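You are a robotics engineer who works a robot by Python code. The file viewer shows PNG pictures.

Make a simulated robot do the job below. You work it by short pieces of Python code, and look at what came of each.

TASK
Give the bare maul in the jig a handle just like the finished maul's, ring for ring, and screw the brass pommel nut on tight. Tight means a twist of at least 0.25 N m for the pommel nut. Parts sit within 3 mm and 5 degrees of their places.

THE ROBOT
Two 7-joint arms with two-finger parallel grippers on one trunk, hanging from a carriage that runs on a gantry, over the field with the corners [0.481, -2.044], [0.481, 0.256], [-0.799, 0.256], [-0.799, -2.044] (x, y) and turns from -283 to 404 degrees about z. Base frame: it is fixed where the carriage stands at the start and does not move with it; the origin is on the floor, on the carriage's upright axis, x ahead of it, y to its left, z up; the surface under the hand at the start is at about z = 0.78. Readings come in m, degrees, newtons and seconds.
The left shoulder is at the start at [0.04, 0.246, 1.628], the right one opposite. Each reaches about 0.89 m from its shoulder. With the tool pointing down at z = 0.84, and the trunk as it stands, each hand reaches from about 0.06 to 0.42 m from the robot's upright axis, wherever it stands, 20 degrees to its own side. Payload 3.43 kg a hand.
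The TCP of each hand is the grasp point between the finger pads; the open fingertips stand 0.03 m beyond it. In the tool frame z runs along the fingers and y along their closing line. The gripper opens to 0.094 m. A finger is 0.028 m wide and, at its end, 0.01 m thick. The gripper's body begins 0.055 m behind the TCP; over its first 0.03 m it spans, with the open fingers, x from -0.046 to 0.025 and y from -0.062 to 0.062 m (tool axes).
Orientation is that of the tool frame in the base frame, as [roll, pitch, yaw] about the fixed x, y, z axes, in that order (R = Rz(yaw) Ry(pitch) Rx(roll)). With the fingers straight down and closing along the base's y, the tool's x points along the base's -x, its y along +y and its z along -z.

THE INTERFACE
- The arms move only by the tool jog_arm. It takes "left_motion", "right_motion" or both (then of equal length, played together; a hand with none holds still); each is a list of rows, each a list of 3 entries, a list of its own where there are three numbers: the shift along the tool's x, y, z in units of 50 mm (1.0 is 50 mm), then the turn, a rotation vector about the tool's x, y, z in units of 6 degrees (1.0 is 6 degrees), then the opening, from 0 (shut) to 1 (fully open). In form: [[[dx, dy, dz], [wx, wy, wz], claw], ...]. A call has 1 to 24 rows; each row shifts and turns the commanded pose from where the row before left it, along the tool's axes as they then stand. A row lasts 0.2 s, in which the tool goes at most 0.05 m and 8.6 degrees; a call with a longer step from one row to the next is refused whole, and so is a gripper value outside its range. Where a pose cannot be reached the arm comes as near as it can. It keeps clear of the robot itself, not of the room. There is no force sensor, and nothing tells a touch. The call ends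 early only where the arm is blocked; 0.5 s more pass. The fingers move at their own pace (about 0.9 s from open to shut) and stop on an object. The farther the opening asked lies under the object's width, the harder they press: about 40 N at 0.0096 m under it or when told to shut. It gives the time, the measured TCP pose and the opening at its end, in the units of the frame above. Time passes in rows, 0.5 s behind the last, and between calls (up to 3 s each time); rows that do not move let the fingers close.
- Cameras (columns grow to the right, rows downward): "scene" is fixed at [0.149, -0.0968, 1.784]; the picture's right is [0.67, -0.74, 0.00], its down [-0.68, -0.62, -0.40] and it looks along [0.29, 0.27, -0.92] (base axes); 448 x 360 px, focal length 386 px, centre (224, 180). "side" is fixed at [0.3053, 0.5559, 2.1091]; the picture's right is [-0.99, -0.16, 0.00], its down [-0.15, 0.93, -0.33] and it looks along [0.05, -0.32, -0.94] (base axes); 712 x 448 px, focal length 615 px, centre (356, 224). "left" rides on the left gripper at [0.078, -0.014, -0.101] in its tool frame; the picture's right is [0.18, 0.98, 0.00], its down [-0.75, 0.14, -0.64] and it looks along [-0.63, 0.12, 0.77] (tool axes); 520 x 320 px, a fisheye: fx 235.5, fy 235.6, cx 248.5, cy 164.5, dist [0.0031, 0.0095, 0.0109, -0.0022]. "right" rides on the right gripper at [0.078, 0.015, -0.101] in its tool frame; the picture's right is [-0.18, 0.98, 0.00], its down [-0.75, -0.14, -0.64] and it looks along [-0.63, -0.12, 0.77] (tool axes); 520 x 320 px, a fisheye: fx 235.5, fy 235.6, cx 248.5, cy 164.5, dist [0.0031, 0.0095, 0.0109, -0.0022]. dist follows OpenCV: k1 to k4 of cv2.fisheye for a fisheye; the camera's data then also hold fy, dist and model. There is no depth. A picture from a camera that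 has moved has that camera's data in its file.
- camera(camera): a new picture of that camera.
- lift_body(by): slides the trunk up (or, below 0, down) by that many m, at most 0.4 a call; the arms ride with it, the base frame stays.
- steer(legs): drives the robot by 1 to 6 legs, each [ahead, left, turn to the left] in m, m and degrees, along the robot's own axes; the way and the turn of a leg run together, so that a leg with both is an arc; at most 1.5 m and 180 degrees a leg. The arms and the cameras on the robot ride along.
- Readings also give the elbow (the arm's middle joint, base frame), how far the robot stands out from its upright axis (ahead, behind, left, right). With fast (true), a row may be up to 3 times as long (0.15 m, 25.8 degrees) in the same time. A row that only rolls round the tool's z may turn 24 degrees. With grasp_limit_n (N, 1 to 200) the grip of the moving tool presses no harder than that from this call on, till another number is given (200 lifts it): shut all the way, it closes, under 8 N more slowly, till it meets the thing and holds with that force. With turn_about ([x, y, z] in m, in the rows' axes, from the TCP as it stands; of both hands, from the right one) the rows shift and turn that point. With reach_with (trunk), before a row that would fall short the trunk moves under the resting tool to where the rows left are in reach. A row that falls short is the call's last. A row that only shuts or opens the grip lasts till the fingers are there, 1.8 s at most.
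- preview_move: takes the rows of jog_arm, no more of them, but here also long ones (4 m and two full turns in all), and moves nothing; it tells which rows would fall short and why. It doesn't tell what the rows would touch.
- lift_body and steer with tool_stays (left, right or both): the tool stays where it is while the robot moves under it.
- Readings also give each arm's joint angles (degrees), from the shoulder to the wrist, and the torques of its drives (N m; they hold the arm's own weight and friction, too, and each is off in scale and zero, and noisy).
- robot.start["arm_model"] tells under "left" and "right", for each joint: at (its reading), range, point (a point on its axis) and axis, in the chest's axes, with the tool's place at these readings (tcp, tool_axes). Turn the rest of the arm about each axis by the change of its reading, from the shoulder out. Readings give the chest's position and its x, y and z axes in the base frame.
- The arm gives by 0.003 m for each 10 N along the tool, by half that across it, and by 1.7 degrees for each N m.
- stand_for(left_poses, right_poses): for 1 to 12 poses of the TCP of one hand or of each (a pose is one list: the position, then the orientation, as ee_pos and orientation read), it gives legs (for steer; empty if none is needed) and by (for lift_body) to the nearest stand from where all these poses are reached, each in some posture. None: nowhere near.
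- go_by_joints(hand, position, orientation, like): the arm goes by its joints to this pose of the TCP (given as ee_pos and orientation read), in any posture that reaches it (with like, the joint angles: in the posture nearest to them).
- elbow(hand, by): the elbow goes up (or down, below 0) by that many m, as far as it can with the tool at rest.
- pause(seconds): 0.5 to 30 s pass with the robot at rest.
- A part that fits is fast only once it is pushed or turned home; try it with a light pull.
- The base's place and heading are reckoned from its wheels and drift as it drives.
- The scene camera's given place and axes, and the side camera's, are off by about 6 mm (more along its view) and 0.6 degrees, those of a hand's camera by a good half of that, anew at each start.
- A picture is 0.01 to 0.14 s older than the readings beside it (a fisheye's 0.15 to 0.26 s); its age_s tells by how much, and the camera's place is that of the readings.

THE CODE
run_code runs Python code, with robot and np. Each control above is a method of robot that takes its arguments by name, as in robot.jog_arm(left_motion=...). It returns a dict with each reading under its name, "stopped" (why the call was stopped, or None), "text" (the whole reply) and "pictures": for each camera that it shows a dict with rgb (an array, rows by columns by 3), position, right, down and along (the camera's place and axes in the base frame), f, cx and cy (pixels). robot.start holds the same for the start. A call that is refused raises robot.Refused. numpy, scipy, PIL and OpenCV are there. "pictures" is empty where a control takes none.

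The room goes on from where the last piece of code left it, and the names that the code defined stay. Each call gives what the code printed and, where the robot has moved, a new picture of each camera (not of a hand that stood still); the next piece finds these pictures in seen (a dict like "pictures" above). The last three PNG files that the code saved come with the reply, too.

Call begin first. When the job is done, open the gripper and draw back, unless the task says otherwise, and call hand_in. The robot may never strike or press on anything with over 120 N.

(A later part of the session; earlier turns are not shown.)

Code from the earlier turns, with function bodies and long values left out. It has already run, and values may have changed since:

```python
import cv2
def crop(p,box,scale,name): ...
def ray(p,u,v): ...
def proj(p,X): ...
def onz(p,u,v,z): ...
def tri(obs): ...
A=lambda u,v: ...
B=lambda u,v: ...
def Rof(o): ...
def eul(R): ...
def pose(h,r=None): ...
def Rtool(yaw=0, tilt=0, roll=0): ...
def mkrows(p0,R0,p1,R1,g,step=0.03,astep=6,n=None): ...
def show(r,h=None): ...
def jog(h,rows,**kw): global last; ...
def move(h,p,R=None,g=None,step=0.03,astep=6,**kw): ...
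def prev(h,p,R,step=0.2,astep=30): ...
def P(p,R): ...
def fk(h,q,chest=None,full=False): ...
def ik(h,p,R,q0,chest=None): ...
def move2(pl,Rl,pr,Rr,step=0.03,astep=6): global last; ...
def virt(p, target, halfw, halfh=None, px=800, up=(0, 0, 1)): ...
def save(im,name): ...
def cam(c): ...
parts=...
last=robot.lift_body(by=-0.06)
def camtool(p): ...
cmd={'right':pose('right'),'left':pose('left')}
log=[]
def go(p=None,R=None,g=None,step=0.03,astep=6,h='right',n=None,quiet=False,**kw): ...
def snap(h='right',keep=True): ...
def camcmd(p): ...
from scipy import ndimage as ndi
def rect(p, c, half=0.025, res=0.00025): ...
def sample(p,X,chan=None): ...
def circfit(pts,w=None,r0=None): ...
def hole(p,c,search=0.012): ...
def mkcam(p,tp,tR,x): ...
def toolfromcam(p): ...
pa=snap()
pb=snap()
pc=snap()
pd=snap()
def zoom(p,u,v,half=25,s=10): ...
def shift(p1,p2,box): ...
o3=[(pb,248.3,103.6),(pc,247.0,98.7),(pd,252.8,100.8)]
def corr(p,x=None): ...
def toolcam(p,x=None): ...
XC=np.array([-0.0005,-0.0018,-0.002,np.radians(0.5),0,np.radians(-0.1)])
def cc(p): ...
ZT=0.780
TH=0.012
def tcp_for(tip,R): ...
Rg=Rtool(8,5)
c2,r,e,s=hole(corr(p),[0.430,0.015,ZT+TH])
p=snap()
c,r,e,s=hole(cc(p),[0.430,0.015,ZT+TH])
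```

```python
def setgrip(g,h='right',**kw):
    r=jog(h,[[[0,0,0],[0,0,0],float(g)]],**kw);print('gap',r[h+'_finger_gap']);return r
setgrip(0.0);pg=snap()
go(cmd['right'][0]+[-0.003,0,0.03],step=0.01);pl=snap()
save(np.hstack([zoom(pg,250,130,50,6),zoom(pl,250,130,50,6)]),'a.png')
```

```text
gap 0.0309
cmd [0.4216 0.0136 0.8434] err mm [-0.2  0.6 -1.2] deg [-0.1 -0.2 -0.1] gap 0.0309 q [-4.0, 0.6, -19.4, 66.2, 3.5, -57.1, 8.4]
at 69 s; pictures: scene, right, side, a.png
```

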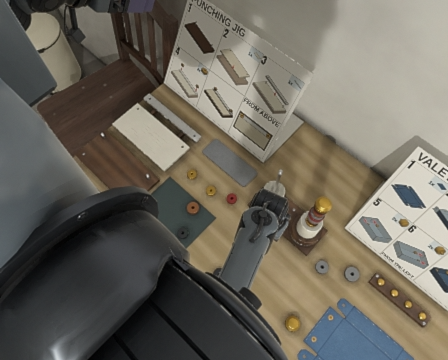

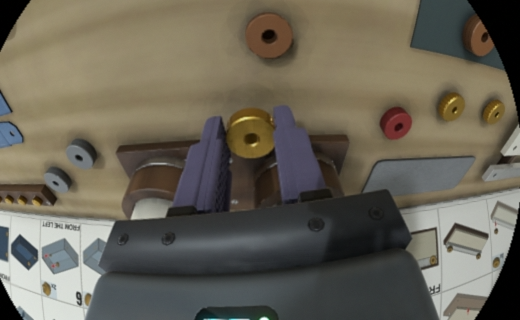

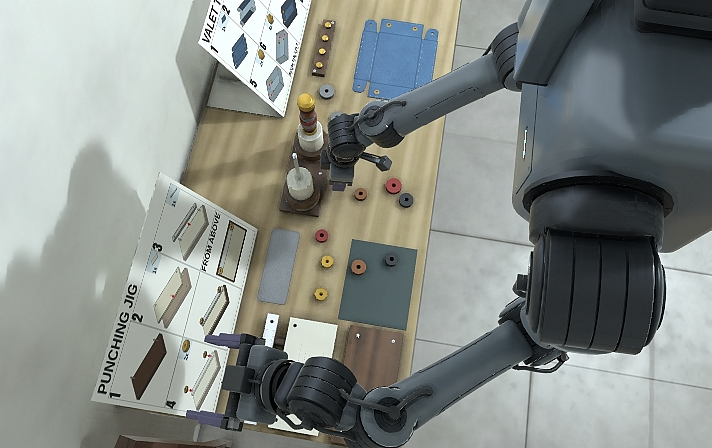

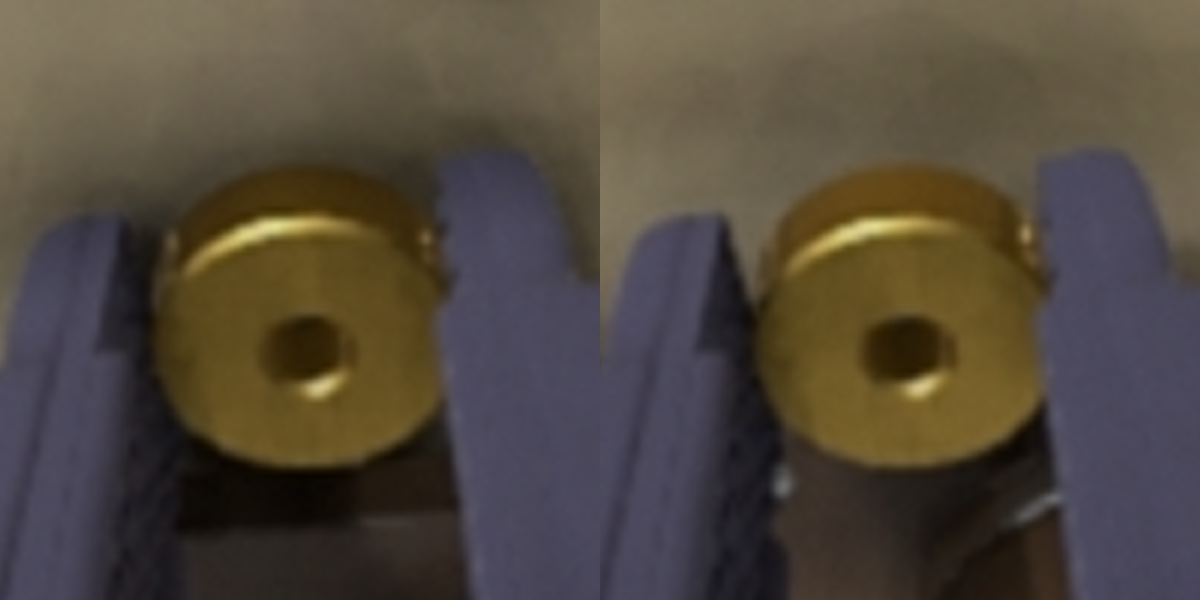

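```python
ROD=np.array([0.501,0.054,1.0045])
Rp=Rtool(0,5)
go([0.41,0.02,1.06],Rp,step=0.025)
go(tcp_for([ROD[0],ROD[1],1.022],Rp),Rp,step=0.02)
RL=Rtool(-90,50);PLv=np.array([0.515,0.175,1.003]);PLp=np.array([0.50,0.42,1.13])
print(prev('left',PLp,RL))
ql=np.array(last['left_joint angles'])
for pp in (PLp,PLv):
    q,e=ik('left',pp,RL,ql);print(q.round(0),e,fk('left',q,full=True)[2][3:])
```

```text
cmd [0.41 0.02 1.06] err mm [-0.7 -2.6  0.8] deg [ 0.3 -0.3 -0.2] gap 0.0309 q [-12.1, 9.8, -26.9, 112.8, 13.5, -92.9, 15.4]
cmd [0.4984 0.054  1.0519] err mm [ 0.2 -3.3  2.3] deg [ 0.2 -0.2 -0.2] gap 0.0309 q [1.9, 2.0, -25.9, 96.0, 11.9, -92.2, 14.4]
every row is in reach
[ 18.  44. -19.  80. -84.   7.   3.] 0.0010404020728123054 [[0.2165 0.6266 1.3403]
 [0.4995 0.6192 1.309 ]
 [0.5    0.5655 1.2521]
 [0.5    0.5234 1.2168]]
[ 16.  -4.   9.  54. -76. -45. -29.] 0.000687597440261957 [[0.2349 0.3773 1.2526]
 [0.4881 0.3939 1.1233]
 [0.515  0.3205 1.1251]
 [0.515  0.2784 1.0898]]
at 72 s; pictures: scene, right, side
```

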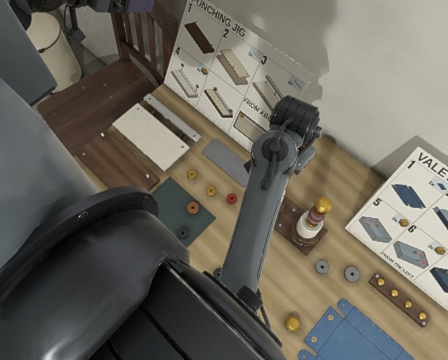

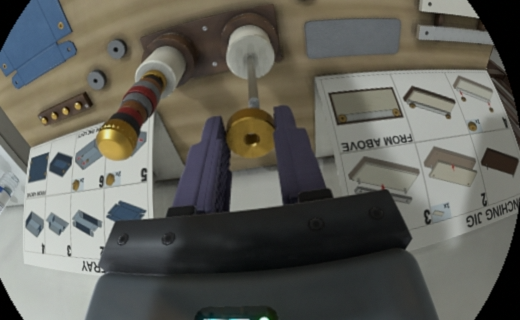

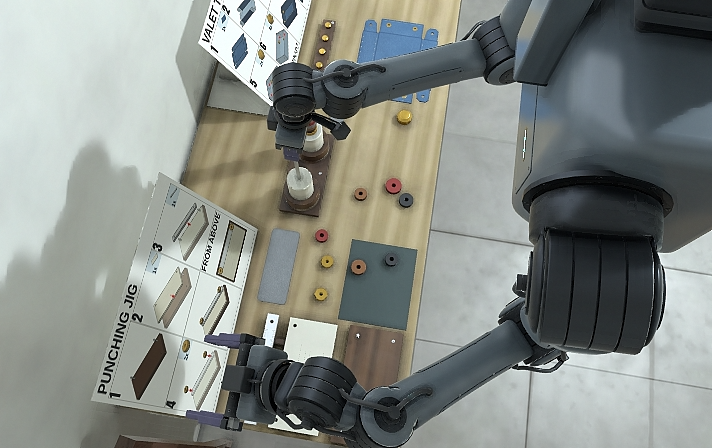

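```python
RL=Rtool(-85,70);PLv=np.array([0.50,0.172,0.959]);PLp=np.array([0.49,0.33,1.10])
for pp in (PLp,PLv):
    q,e=ik('left',pp,RL,ql);print(q.round(0),e,fk('left',q,full=True)[2][3:])
cmd['left']=pose('left')
p0,R0=cmd['left']
rows=mkrows(p0,R0,PLp,RL,1.0,0.06,15)+mkrows(PLp,RL,PLv,RL,1.0,0.06,15)
print(robot.preview_move(left_motion=rows)['text'])
```

```text
[ 11.  28.  -8.  71. -84.   9.  -7.] 0.0010107555936926193 [[0.1961 0.5507 1.277 ]
 [0.47   0.5759 1.2033]
 [0.4744 0.5079 1.165 ]
 [0.4789 0.4564 1.1462]]
[ 29.  11. -51.  31. -55.  32. -15.] 0.003176275565589648 [[0.292  0.4404 1.2841]
 [0.4906 0.3994 1.0841]
 [0.4844 0.3499 1.024 ]
 [0.4889 0.2984 1.0052]]
every row is in reach
at 72 s; pictures: scene, side
```

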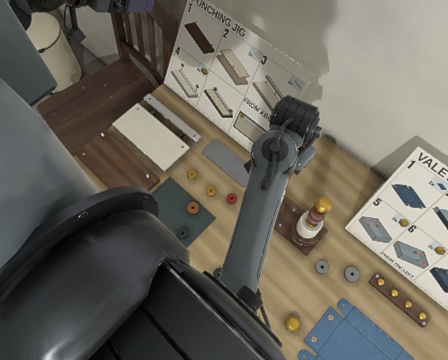

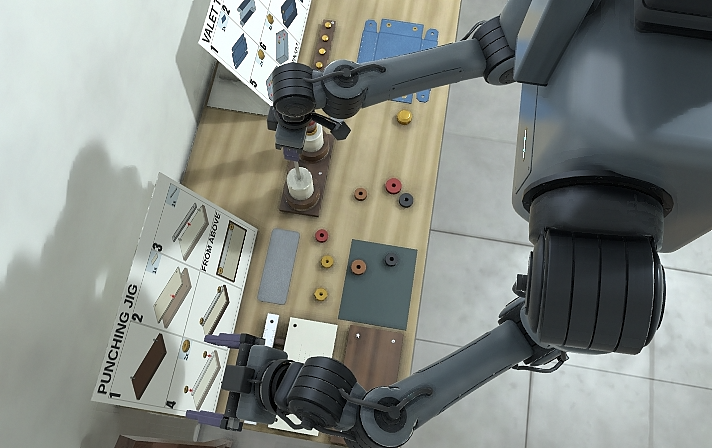

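```python
go(PLp,RL,h='left',step=0.03)
go(PLv,RL,h='left',step=0.025)
L=snap('left',False);Rr=snap('right',False)
vl=virt(L,ROD,0.04,0.04,800);save(vl['rgb'],'a.png')
vr=virt(Rr,ROD,0.04,0.04,800);save(vr['rgb'],'b.png')
```

```text
cmd [0.49 0.33 1.1 ] err mm [-1.1 -1.7 -0.6] deg [0.2 0.1 0.2] gap 0.0938 q [12.1, 36.1, -22.0, 75.9, -71.6, 20.3, -0.5]
cmd [0.5   0.172 0.959] err mm [ 0.  -0.1 -0.3] deg [-0.1  0.1  0.2] gap 0.0938 q [29.8, 9.8, -48.0, 27.7, -57.6, 30.5, -18.5]
at 78 s; pictures: scene, left, side, a.png, b.png
```

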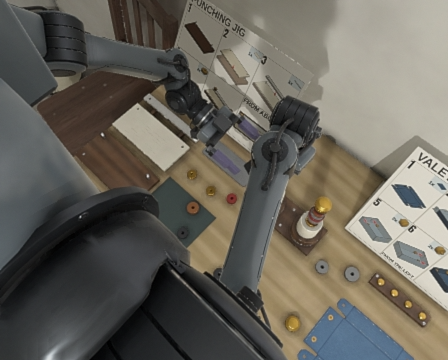

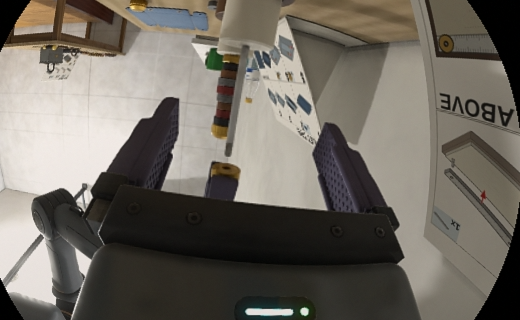

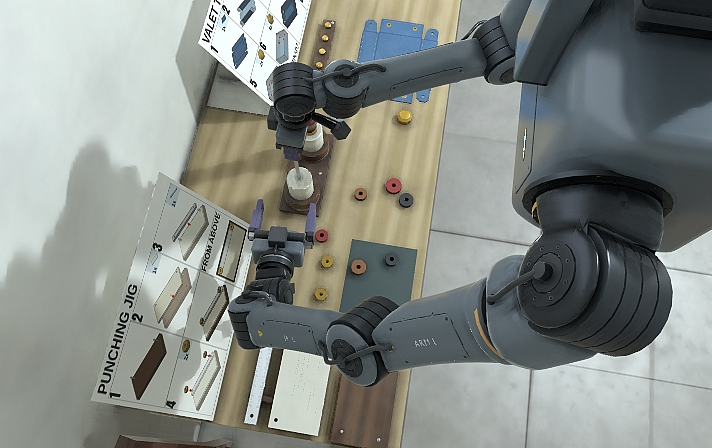

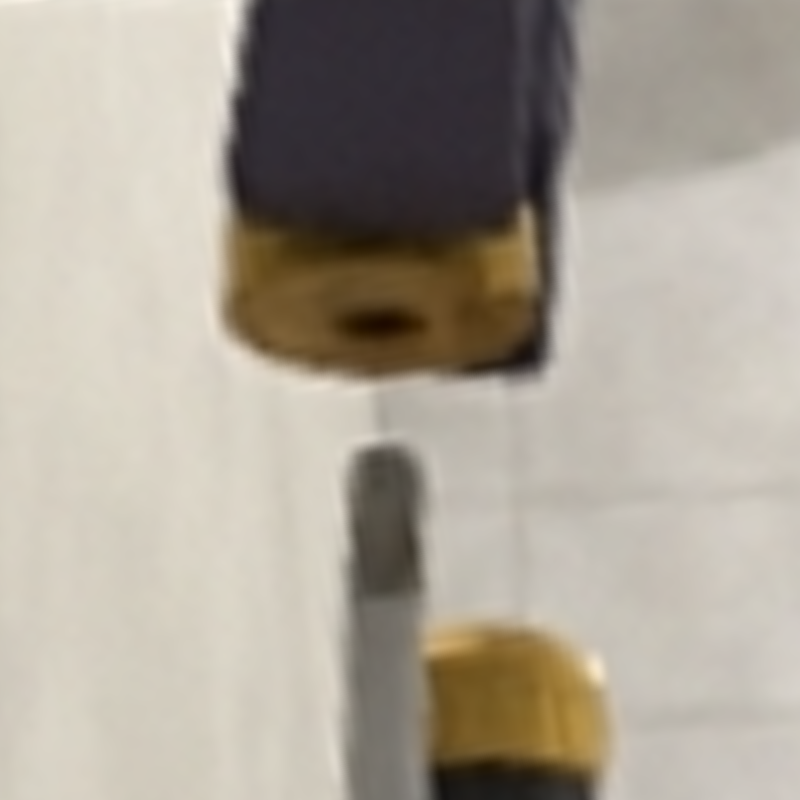

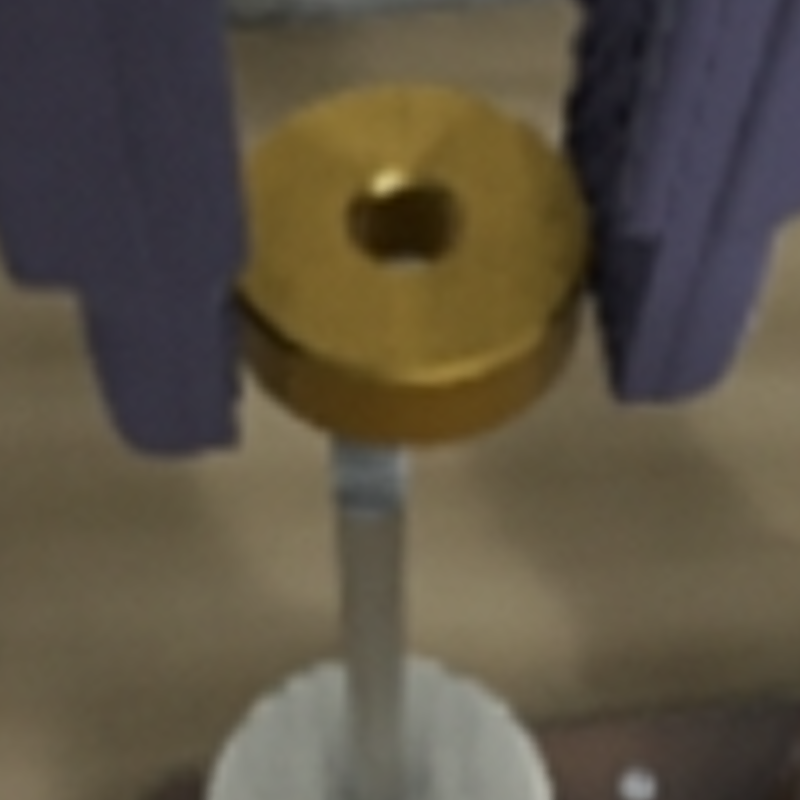

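```python
def pair(v,r0,r1,w,tol,uc=400,rng=80):
    prof=v['rgb'][r0:r1].astype(np.float32).mean(0)
    g=np.linalg.norm(ndi.gaussian_filter1d(prof,4,axis=0,order=1),axis=1)
    best=(-1,0,0)
    for ww in range(int(w-tol),int(w+tol)+1):
        a=np.arange(int(uc-rng-ww/2),int(uc+rng-ww/2));s=np.sqrt(g[a]*g[a+ww]);i=s.argmax()
        if s[i]>best[0]:best=(s[i],a[i],a[i]+ww)
    return best[1],best[2]
def darkblob(v,uc,vc,ru,rv,su,sv):
    g=np.log(v['rgb'].astype(np.float32).max(2)+10)
    yy,xx=np.mgrid[-int(rv*2):int(rv*2)+1,-int(ru*2):int(ru*2)+1];rr=np.hypot(xx/ru,yy/rv)
    o=(rr>1.25)&(rr<1.9);i=rr<0.9
    s=cv2.filter2D(g,-1,(o/o.sum()-i/i.sum()).astype(np.float32))
    m=np.full(s.shape,-9.);m[int(vc-sv):int(vc+sv),int(uc-su):int(uc+su)]=s[int(vc-sv):int(vc+sv),int(uc-su):int(uc+su)]
    a,b=np.unravel_index(m.argmax(),m.shape);return b,a
def measure(name='a.png',rrows=None,ringoff=0.0334,dia=None,th=TH):
    global L,Rr,vl,vr
    L=snap('left',False);Rr=snap('right',False)
    zb=cmd['right'][0][2]-ringoff
    vl=virt(L,ROD,0.04,0.04,800);vr=virt(cc(Rr),ROD,0.04,0.04,800)
    il=vl['rgb'].copy();ir=vr['rgb'].copy()
    a,b=pair(vl,500,580,76,10,385,50);ul=(a+b)/2
    hv=455-(zb-ROD[2])*9300
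    hu,hv=darkblob(vl,ul,hv,42,15,70,45)
    for x in (a,b): cv2.line(il,(int(x),500),(int(x),580),(0,255,0),1)
    cv2.line(il,(int(ul),200),(int(ul),580),(0,255,0),1);cv2.drawMarker(il,(int(hu),int(hv)),(255,0,0),cv2.MARKER_CROSS,30,1)
    c,r,e,s=hole(cc(Rr),[ROD[0],ROD[1],zb+th]);hr=proj(vr,c)
    r0,r1=rrows or (int(max(hr[1]+290,450)),int(max(hr[1]+290,450)+70))
    a2,b2=pair(vr,r0,r1,70,12,400,70);ur=(a2+b2)/2
    for x in (a2,b2): cv2.line(ir,(int(x),r0),(int(x),r1),(0,255,0),1)
    cv2.line(ir,(int(ur),150),(int(ur),r1),(0,255,0),1);cv2.drawMarker(ir,(int(hr[0]),int(hr[1])),(255,0,0),cv2.MARKER_CROSS,30,1)
    save(np.hstack([il[100:750,100:700],ir[100:750,100:700]]),name)
    # planes through each camera and the rod; hole offset from each
    def off(v,u_rod,v_rod,u_h,v_h):
        o,d=ray(v,u_rod,v_rod);n=np.cross(d,[0,0,1.]);n/=np.linalg.norm(n)
        o,dh=ray(v,u_h,v_h);D=np.linalg.norm(np.array([ROD[0],ROD[1],zb])-o)
        return n[:2],n@dh*D
    n1,e1=off(vl,ul,540,hu,hv);n2,e2=off(vr,ur,(r0+r1)/2,*hr)
    d=np.linalg.solve(np.array([n1,n2]),[e1,e2])
    print('hole-rod mm',(d*1000).round(2),'| L rod',ul,'w',b-a,'hole',hu,hv,'| R rod',ur,'w',b2-a2,'hole',hr.round(0),round(r*1000,1))
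    return d
d=measure()
go(cmd['right'][0]+[-d[0],-d[1],-0.007],step=0.004)
d=measure('b.png')
```

```text
hole-rod mm [ 1.18 -3.94] | L rod 384.5 w 71 hole 378 324 | R rod 369.0 w 68 hole [399. 220.] 5.0
cmd [0.4972 0.0579 1.0449] err mm [-1.  -1.9  0.4] deg [ 0.2 -0.3 -0.2] gap 0.0309 q [1.9, 1.8, -26.6, 94.9, 12.0, -91.0, 14.9]
hole-rod mm [-0.19  2.31] | L rod 387.5 w 73 hole 387 429 | R rod 386.0 w 62 hole [358. 279.] 5.0
at 79 s; pictures: scene, right, side, a.png, b.png
```

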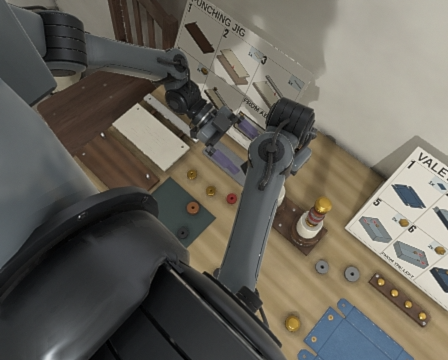

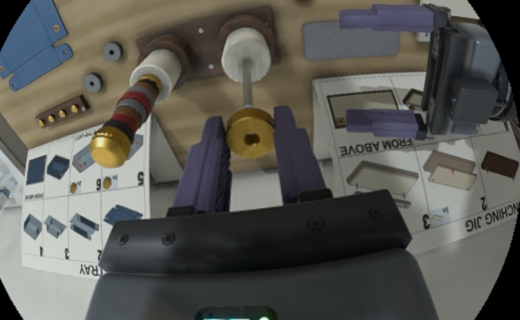

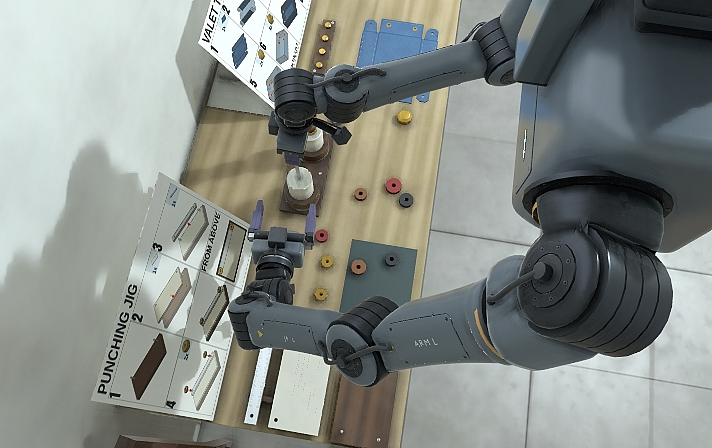

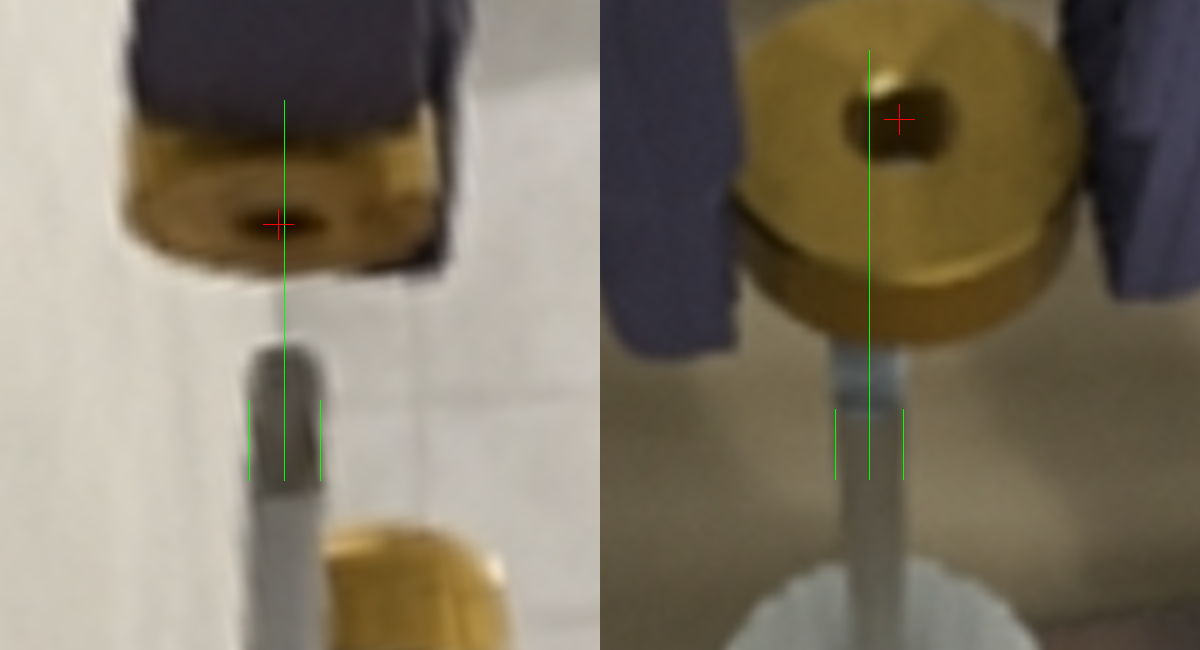

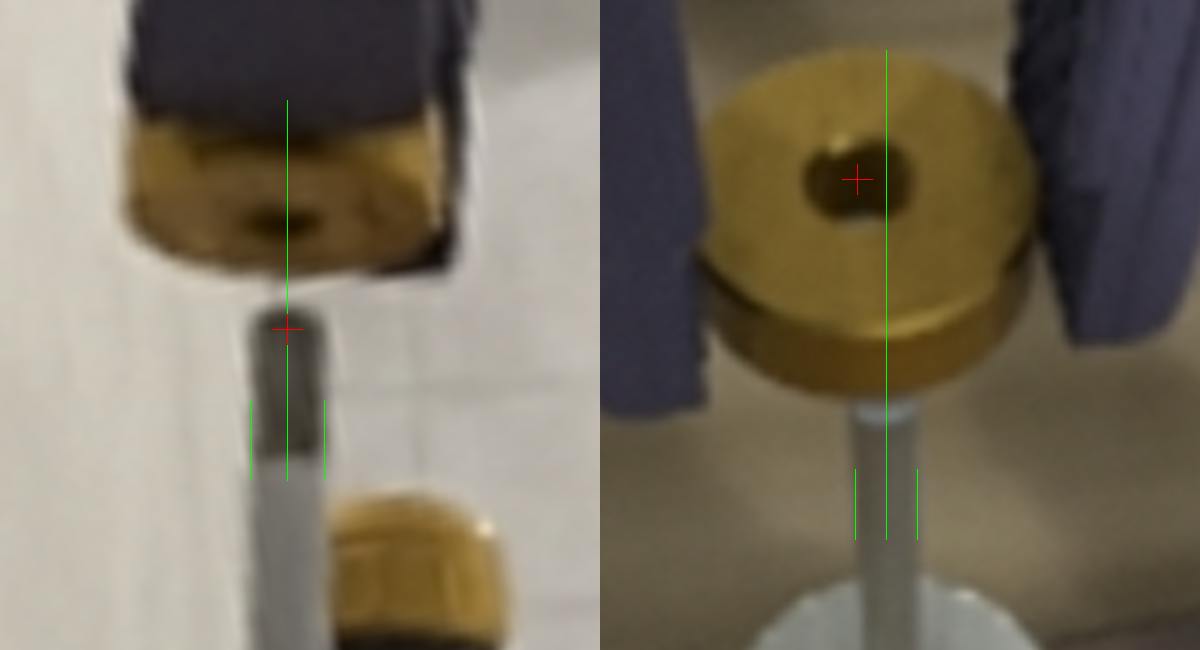

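```python
L0=dict(L)
def rodtop(v,u,r0=330,r1=520):
    g=v['rgb'][:,int(u-20):int(u+20)].astype(np.float32).mean((1,2))
    d=ndi.gaussian_filter1d(g,4,order=1)
    return r0+d[r0:r1].argmin()
VT=415 # row of the rod tip's centre in the fixed left view
def measure(name='a.png',rrows=None,ringoff=0.0334,th=TH,lrows=(60,130),quiet=False):
    global L,Rr,vl,vr
    L=snap('left',False);Rr=snap('right',False)
    for k in ('position','right','down','along'): L[k]=L0[k]
    zb=cmd['right'][0][2]-ringoff
    vl=virt(L,ROD,0.04,0.04,800);vr=virt(cc(Rr),ROD,0.04,0.04,800)
    il=vl['rgb'].copy();ir=vr['rgb'].copy()
    a,b=pair(vl,VT+lrows[0],VT+lrows[1],74,8,385,50);ul=(a+b)/2
    hv=VT-(zb-ROD[2])*9300-30
    lo,hi=hv-40,min(hv+40,VT-25)
    hu,hv=darkblob(vl,ul,(lo+hi)/2,42,15,70,max((hi-lo)/2,5))
    for x in (a,b): cv2.line(il,(int(x),VT+lrows[0]),(int(x),VT+lrows[1]),(0,255,0),2)
    cv2.line(il,(int(ul),200),(int(ul),580),(0,255,0),1);cv2.drawMarker(il,(int(hu),int(hv)),(255,0,0),cv2.MARKER_CROSS,30,2)
    c,r,e,s=hole(cc(Rr),[ROD[0],ROD[1],zb+th]);hr=proj(vr,c)
    r0,r1=rrows or (int(max(hr[1]+270,450)),int(max(hr[1]+270,450)+70))
    a2,b2=pair(vr,r0,r1,66,10,400,70);ur=(a2+b2)/2
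    for x in (a2,b2): cv2.line(ir,(int(x),r0),(int(x),r1),(0,255,0),2)
    cv2.line(ir,(int(ur),150),(int(ur),r1),(0,255,0),1);cv2.drawMarker(ir,(int(hr[0]),int(hr[1])),(255,0,0),cv2.MARKER_CROSS,30,2)
    save(np.hstack([il[100:750,100:700],ir[100:750,100:700]]),name)
    def off(v,u_rod,v_rod,u_h,v_h):
        o,d=ray(v,u_rod,v_rod);n=np.cross(d,[0,0,1.]);n/=np.linalg.norm(n)
        o,dh=ray(v,u_h,v_h);D=np.linalg.norm(np.array([ROD[0],ROD[1],zb])-o)
        return n[:2],n@dh*D
    n1,e1=off(vl,ul,VT+np.mean(lrows),hu,hv);n2,e2=off(vr,ur,(r0+r1)/2,*hr)
    d=np.linalg.solve(np.array([n1,n2]),[e1,e2])
    if not quiet: print('hole-rod mm',(d*1000).round(2),'height',round((VT-hv)/9.3,1),'| L rod',ul,'w',b-a,'hole',hu,hv,'| R rod',ur,'w',b2-a2,'hole',hr.round(0),round(r*1000,1))
    return d
d=measure()
go(cmd['right'][0]+[-d[0]*0.8,-d[1]*0.8,-0.004],step=0.004)
d=measure('b.png')
```

```text
hole-rod mm [0.55 2.1 ] height 9.8 | L rod 387.5 w 73 hole 380 324 | R rod 385.0 w 62 hole [358. 279.] 4.9
cmd [0.4968 0.0563 1.0409] err mm [-0.2 -1.4  0.5] deg [ 0.2 -0.2 -0.2] gap 0.0309 q [1.8, 1.7, -26.3, 94.2, 11.9, -90.3, 14.7]
hole-rod mm [-0.81  1.08] height 5.2 | L rod 388.0 w 72 hole 395 367 | R rod 390.5 w 61 hole [378. 305.] 5.0
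at 80 s; pictures: scene, right, side, a.png, b.png
```

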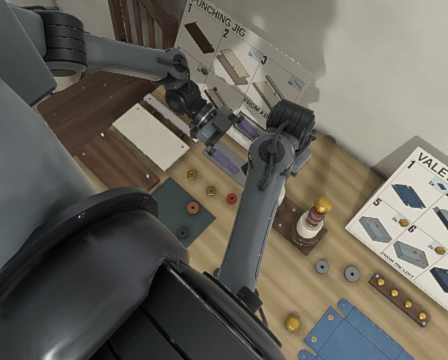

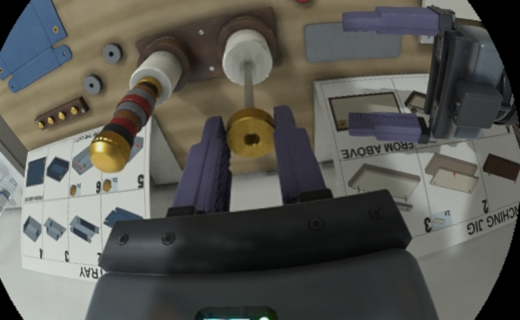

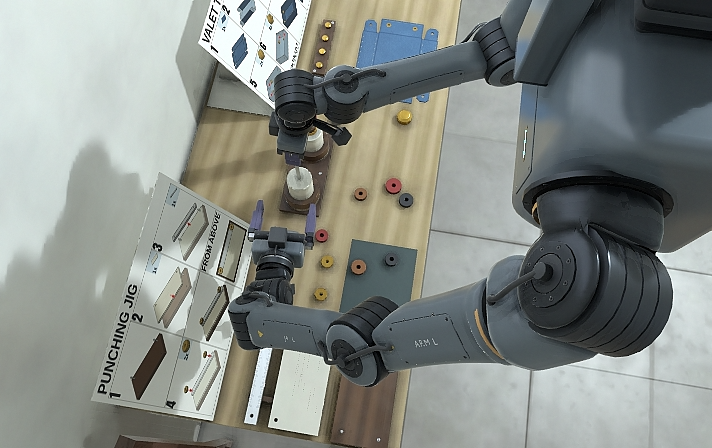

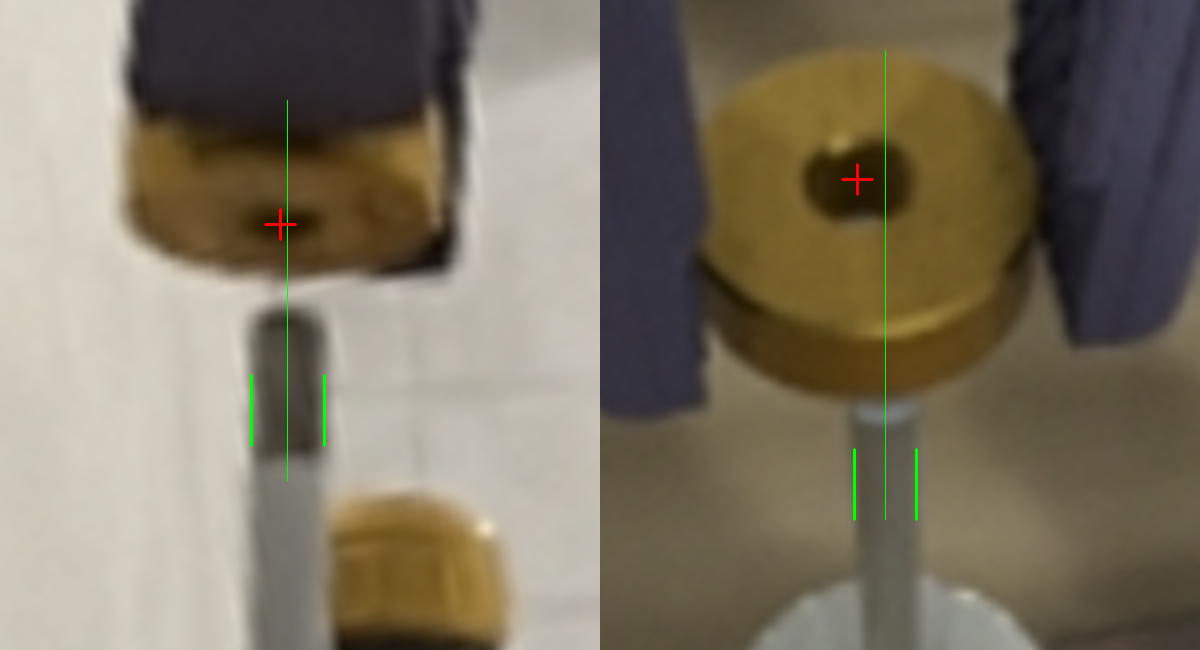

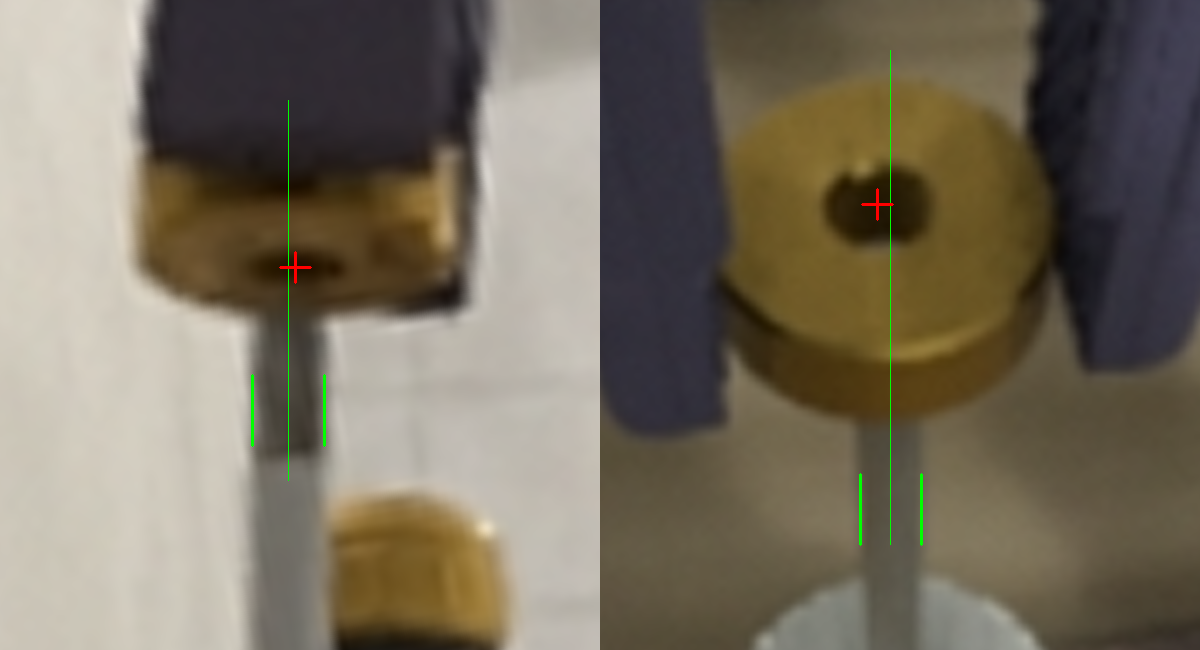

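```python
def track_init(box=(215,150,575,400)):
    global TPL,TB,TZ
    x0,y0,x1,y1=box;TPL=vl['rgb'][y0:y1,x0:x1].copy();TB=box;TZ=cmd['right'][0].copy()
def track(name=None):
    global vl,vlb
    L=snap('left',False)
    for k in ('position','right','down','along'): L[k]=L0[k]
    vl=virt(L,ROD,0.04,0.04,800)
    m=cv2.matchTemplate(vl['rgb'],TPL,cv2.TM_CCOEFF_NORMED);_,s,_,(x,y)=cv2.minMaxLoc(m)
    dz=(y-TB[1])/9.3;want=(TZ[2]-cmd['right'][0][2])*1000
    print('sunk %.1f of %.1f mm, dx %.1f, score %.2f'%(dz,want,-(x-TB[0])/10,s),'tq',last['right_joint torques'])
    if name: save(vl['rgb'],name)
    return want-dz
go(cmd['right'][0]+[0.0006,-0.0010,-0.002],step=0.004)
d=measure('a.png')
track_init()
if np.linalg.norm(d)<0.001:
    for i in range(3):
        go(cmd['right'][0]+[0,0,-0.003],step=0.003,quiet=True)
        if track('b.png')>2.2: break
```

```text
cmd [0.4974 0.0553 1.0389] err mm [ 0.8 -1.5  1.7] deg [ 0.2 -0.3 -0.2] gap 0.0309 q [1.8, 1.6, -26.0, 94.0, 11.8, -90.1, 14.5]
hole-rod mm [0.47 0.46] height 3.8 | L rod 388.0 w 72 hole 383 380 | R rod 394.5 w 63 hole [387. 311.] 5.0
sunk 1.8 of 3.0 mm, dx 0.5, score 0.98 tq [10.45, -2.7, -0.24, 8.87, 0.06, 0.05, -0.08]
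sunk 5.1 of 6.0 mm, dx 0.5, score 0.97 tq [10.32, -3.63, 0.03, 8.75, 0.11, 0.15, 0.01]
sunk 9.9 of 9.0 mm, dx 0.4, score 0.96 tq [10.75, -2.1, -0.06, 10.32, 0.13, 0.16, 0.05]
at 82 s; pictures: scene, right, side, a.png, b.png
```

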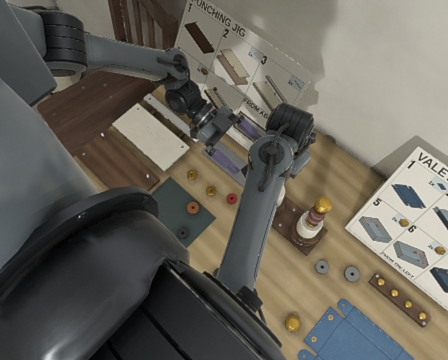

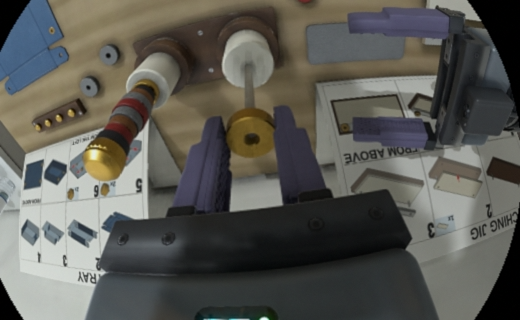

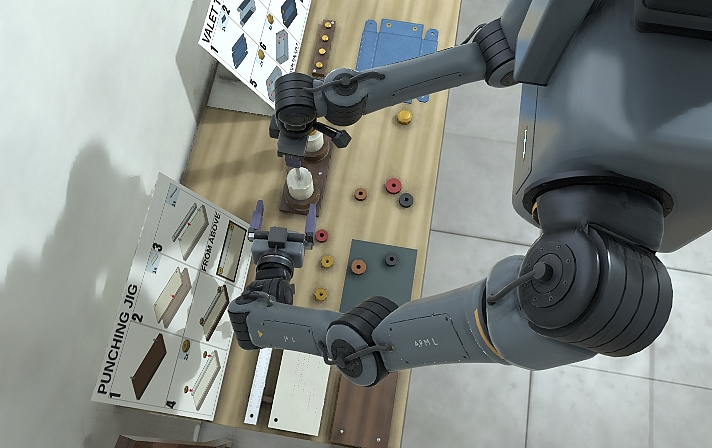

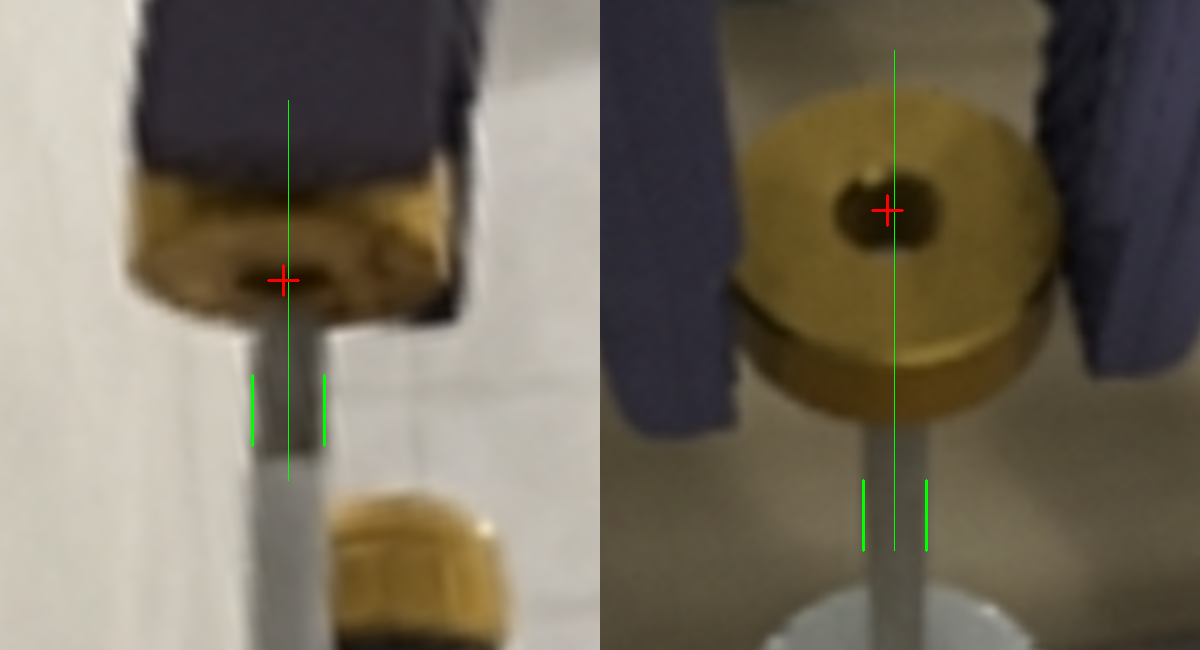

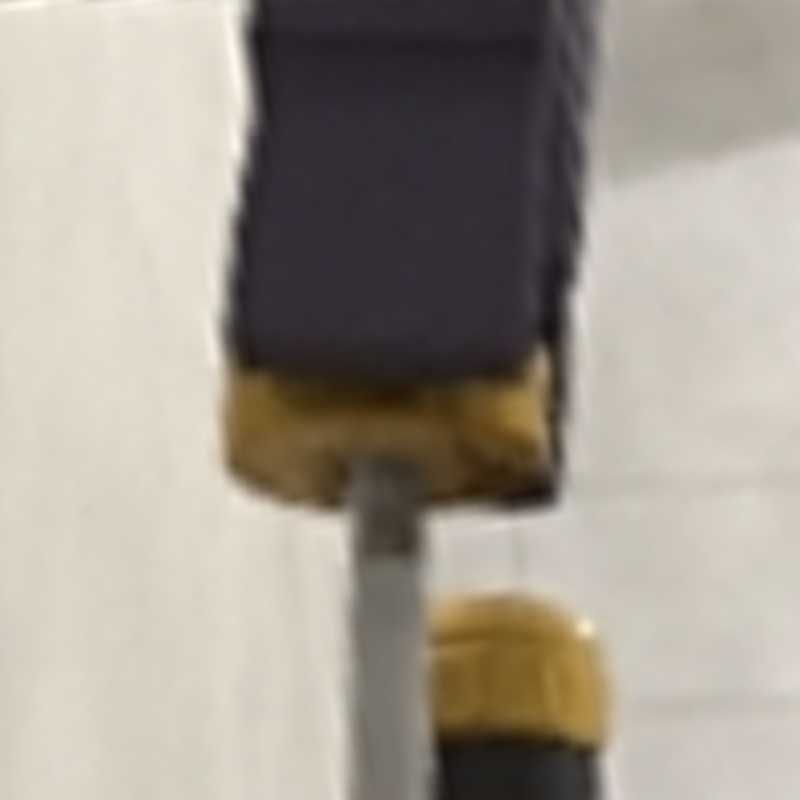

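```python
def wide(name='a.png',c=None):
    L=snap('left',False);Rr=snap('right',False)
    c=[ROD[0],ROD[1],0.95] if c is None else c
    a=virt(L,c,0.055,0.08,550);b=virt(cc(Rr),c,0.055,0.08,550)
    save(np.hstack([a['rgb'],b['rgb']]),name)
for z in (1.02,1.0,0.98,0.957):
    go([*cmd['right'][0][:2],z],step=0.005);print(last['right_joint torques'])
    if log[-1][2][2]>4: break
wide()
```

```text
cmd [0.4974 0.0553 1.02  ] err mm [-0.9 -2.2  1.1] deg [ 0.2 -0.3 -0.2] gap 0.0309 q [1.5, 1.0, -25.5, 91.0, 11.6, -86.9, 14.3]
[10.39, -3.29, -0.33, 8.89, 0.1, 0.04, 0.01]
cmd [0.4974 0.0553 1.    ] err mm [-1.  -0.8  0.9] deg [ 0.2 -0.3 -0.1] gap 0.0309 q [1.5, 0.3, -25.0, 87.3, 11.2, -83.6, 14.1]
[10.31, -3.78, 0.69, 9.58, 0.09, 0.14, 0.01]
cmd [0.4974 0.0553 0.98  ] err mm [0.2 0.1 0. ] deg [ 0.2 -0.3 -0.2] gap 0.0309 q [2.0, -0.6, -24.5, 83.2, 10.8, -80.3, 14.0]
[10.55, -3.7, 0.22, 9.47, 0.01, 0.21, -0.02]
cmd [0.4974 0.0553 0.957 ] err mm [ 1.6 -0.5  0.1] deg [ 0.2 -0.3 -0.2] gap 0.0309 q [2.5, -1.4, -23.5, 78.8, 10.1, -76.5, 13.9]
[10.47, -3.95, -0.29, 9.19, 0.01, 0.3, 0.08]
at 87 s; pictures: scene, right, side, a.png
```

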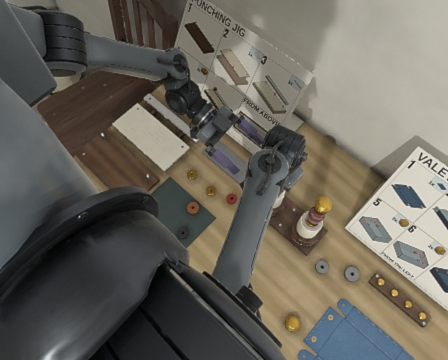

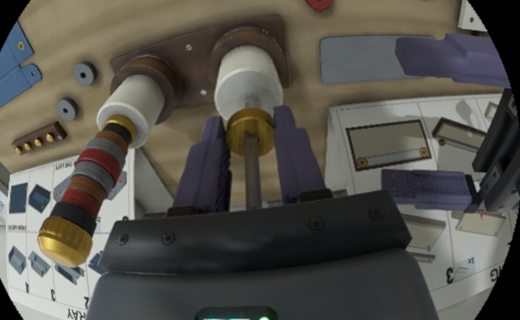

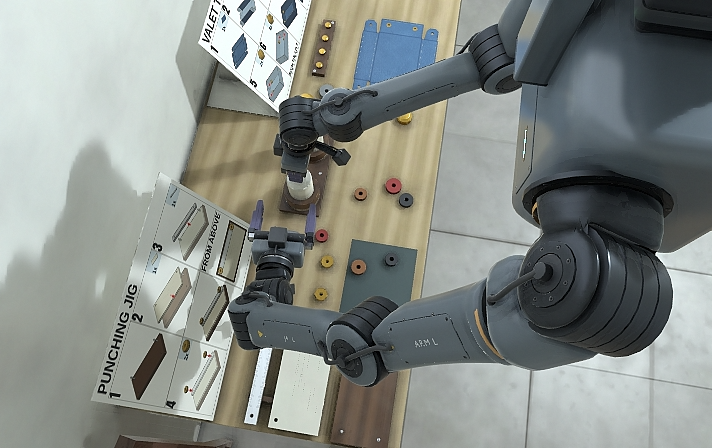

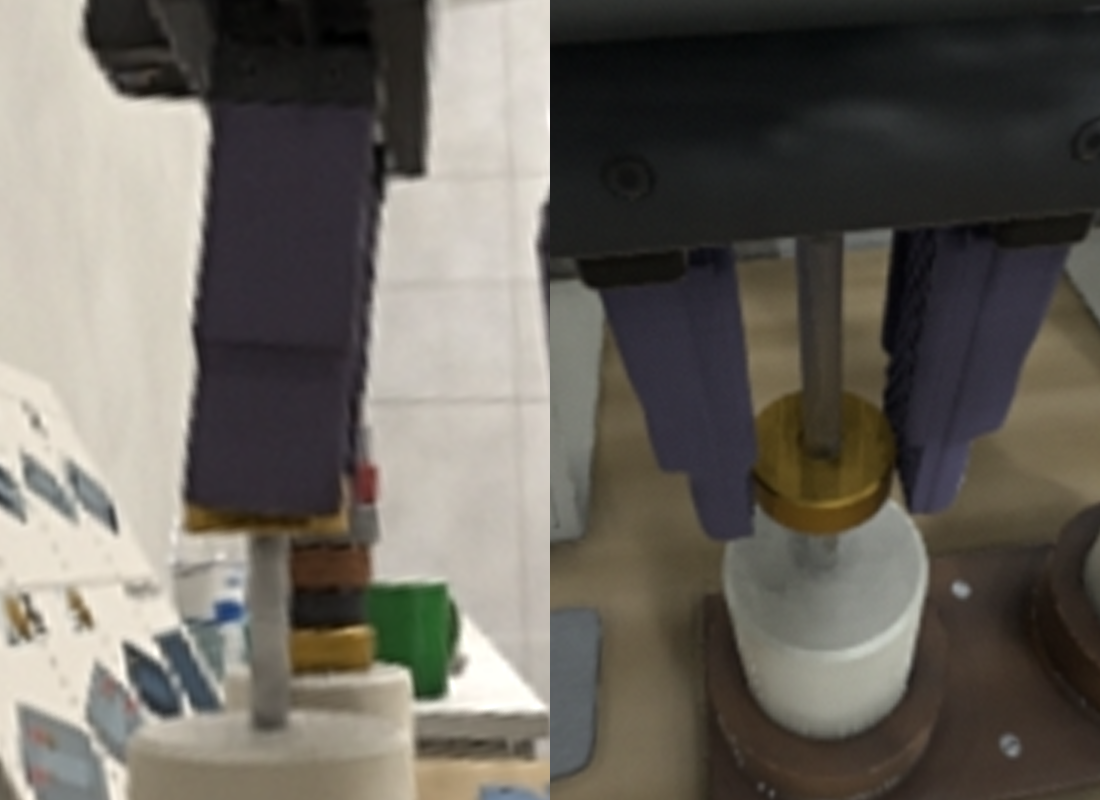

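```python
setgrip(0.55)
go([*cmd['right'][0][:2],1.06],step=0.02)
wide()
```

```text
gap 0.0522
cmd [0.4974 0.0553 1.06  ] err mm [-0.8 -2.7  0.7] deg [ 0.2 -0.3 -0.2] gap 0.0522 q [2.2, 2.3, -26.6, 97.1, 12.1, -93.3, 14.9]
at 89 s; pictures: scene, right, side, a.png
```

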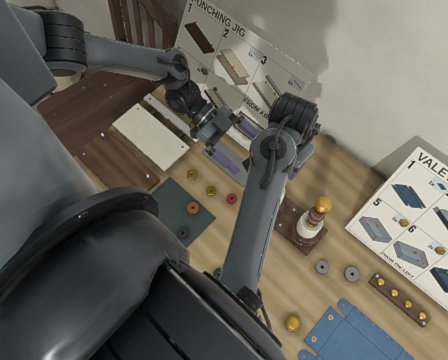

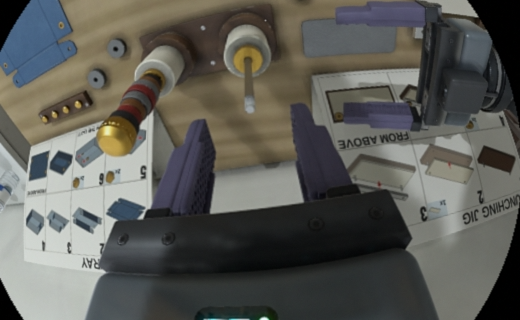

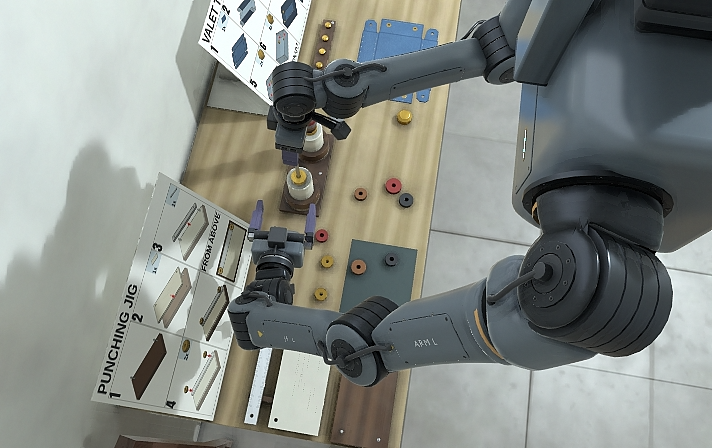

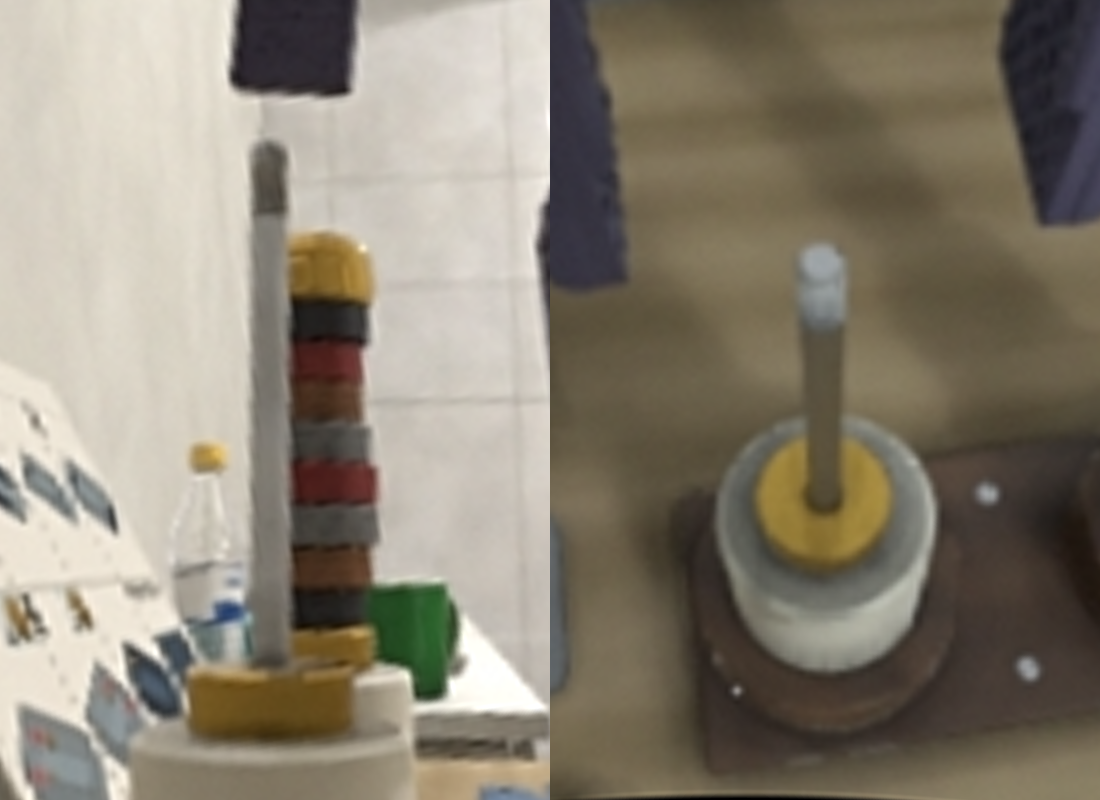

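```python
def outer(p,c,rmin=0.012,rmax=0.022):
    # radius of the top face, from the half that faces away from the camera
    a0=np.arctan2(c[1]-p['position'][1],c[0]-p['position'][0])
    th=a0+np.linspace(-1.4,1.4,25);r=np.arange(rmin,rmax,0.0001)
    X=np.array(c)+np.stack([np.cos(th)[:,None]*r,np.sin(th)[:,None]*r,0*th[:,None]*r],-1)
    d=np.linalg.norm(ndi.gaussian_filter1d(sample(p,X),3,axis=1,order=1),axis=2)
    return 2*np.median(r[d.argmax(1)])
def hover(k,yaw,dz=0.0,g=0.58,search=0.015):
    global Rg,CUR
    Rg=Rtool(yaw,5);x,y=parts[k]
    go(tcp_for([x,y,0.84],Rg),Rg,g=g,step=0.03,quiet=True);p=snap(keep=False)
    c,r,e,s=hole(cc(p),[x,y,ZT+TH+dz],search);print(k,c,'hole r',round(r*1000,1),'fit',round(e,2),'dia',round(outer(cc(p),c)*1000,1))
    go(tcp_for([c[0],c[1],0.803+dz],Rg),Rg,step=0.01,quiet=True);p=snap(keep=False)
    c,r,e,s=hole(cc(p),c,0.006);print(k,c,'hole r',round(r*1000,1),'fit',round(e,2),'dia',round(outer(cc(p),c)*1000,1))
    CUR=c;parts[k]=tuple(c[:2])
    z=zoom(p,250,115,100,4);u=(proj(cc(p),c)-[150,15])*4;cv2.drawMarker(z,(int(u[0]),int(u[1])),(0,255,0),cv2.MARKER_CROSS,20,1);save(z,'a.png')
def grab(dz=0.0,lift=0.04):
    c=CUR
    go(tcp_for([c[0]-0.0004,c[1],0.788+dz],Rg),Rg,step=0.005,quiet=True)
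    go(tcp_for([c[0]-0.0004,c[1],0.7835+dz],Rg),Rg,step=0.003)
    setgrip(0.0);pg=snap(keep=False)
    go(cmd['right'][0]+[0,0,lift],step=0.01);pl=snap(keep=False)
    save(np.hstack([zoom(pg,250,130,50,5),zoom(pl,250,130,50,5)]),'c.png')
parts['blkS']=(0.279,0.175);parts['brL']=(0.346,0.204)
go([0.40,0.02,1.05],Rp,step=0.03,quiet=True)
go([0.29,0.12,0.95],Rp,step=0.03,quiet=True)
hover('blkS',0,dz=0.001)
```

```text
blkS [0.2741 0.171  0.793 ] hole r 4.3 fit 0.14 dia 28.6
blkS [0.2737 0.1731 0.793 ] hole r 4.4 fit 0.18 dia 28.2
at 95 s; pictures: scene, right, side, a.png
```

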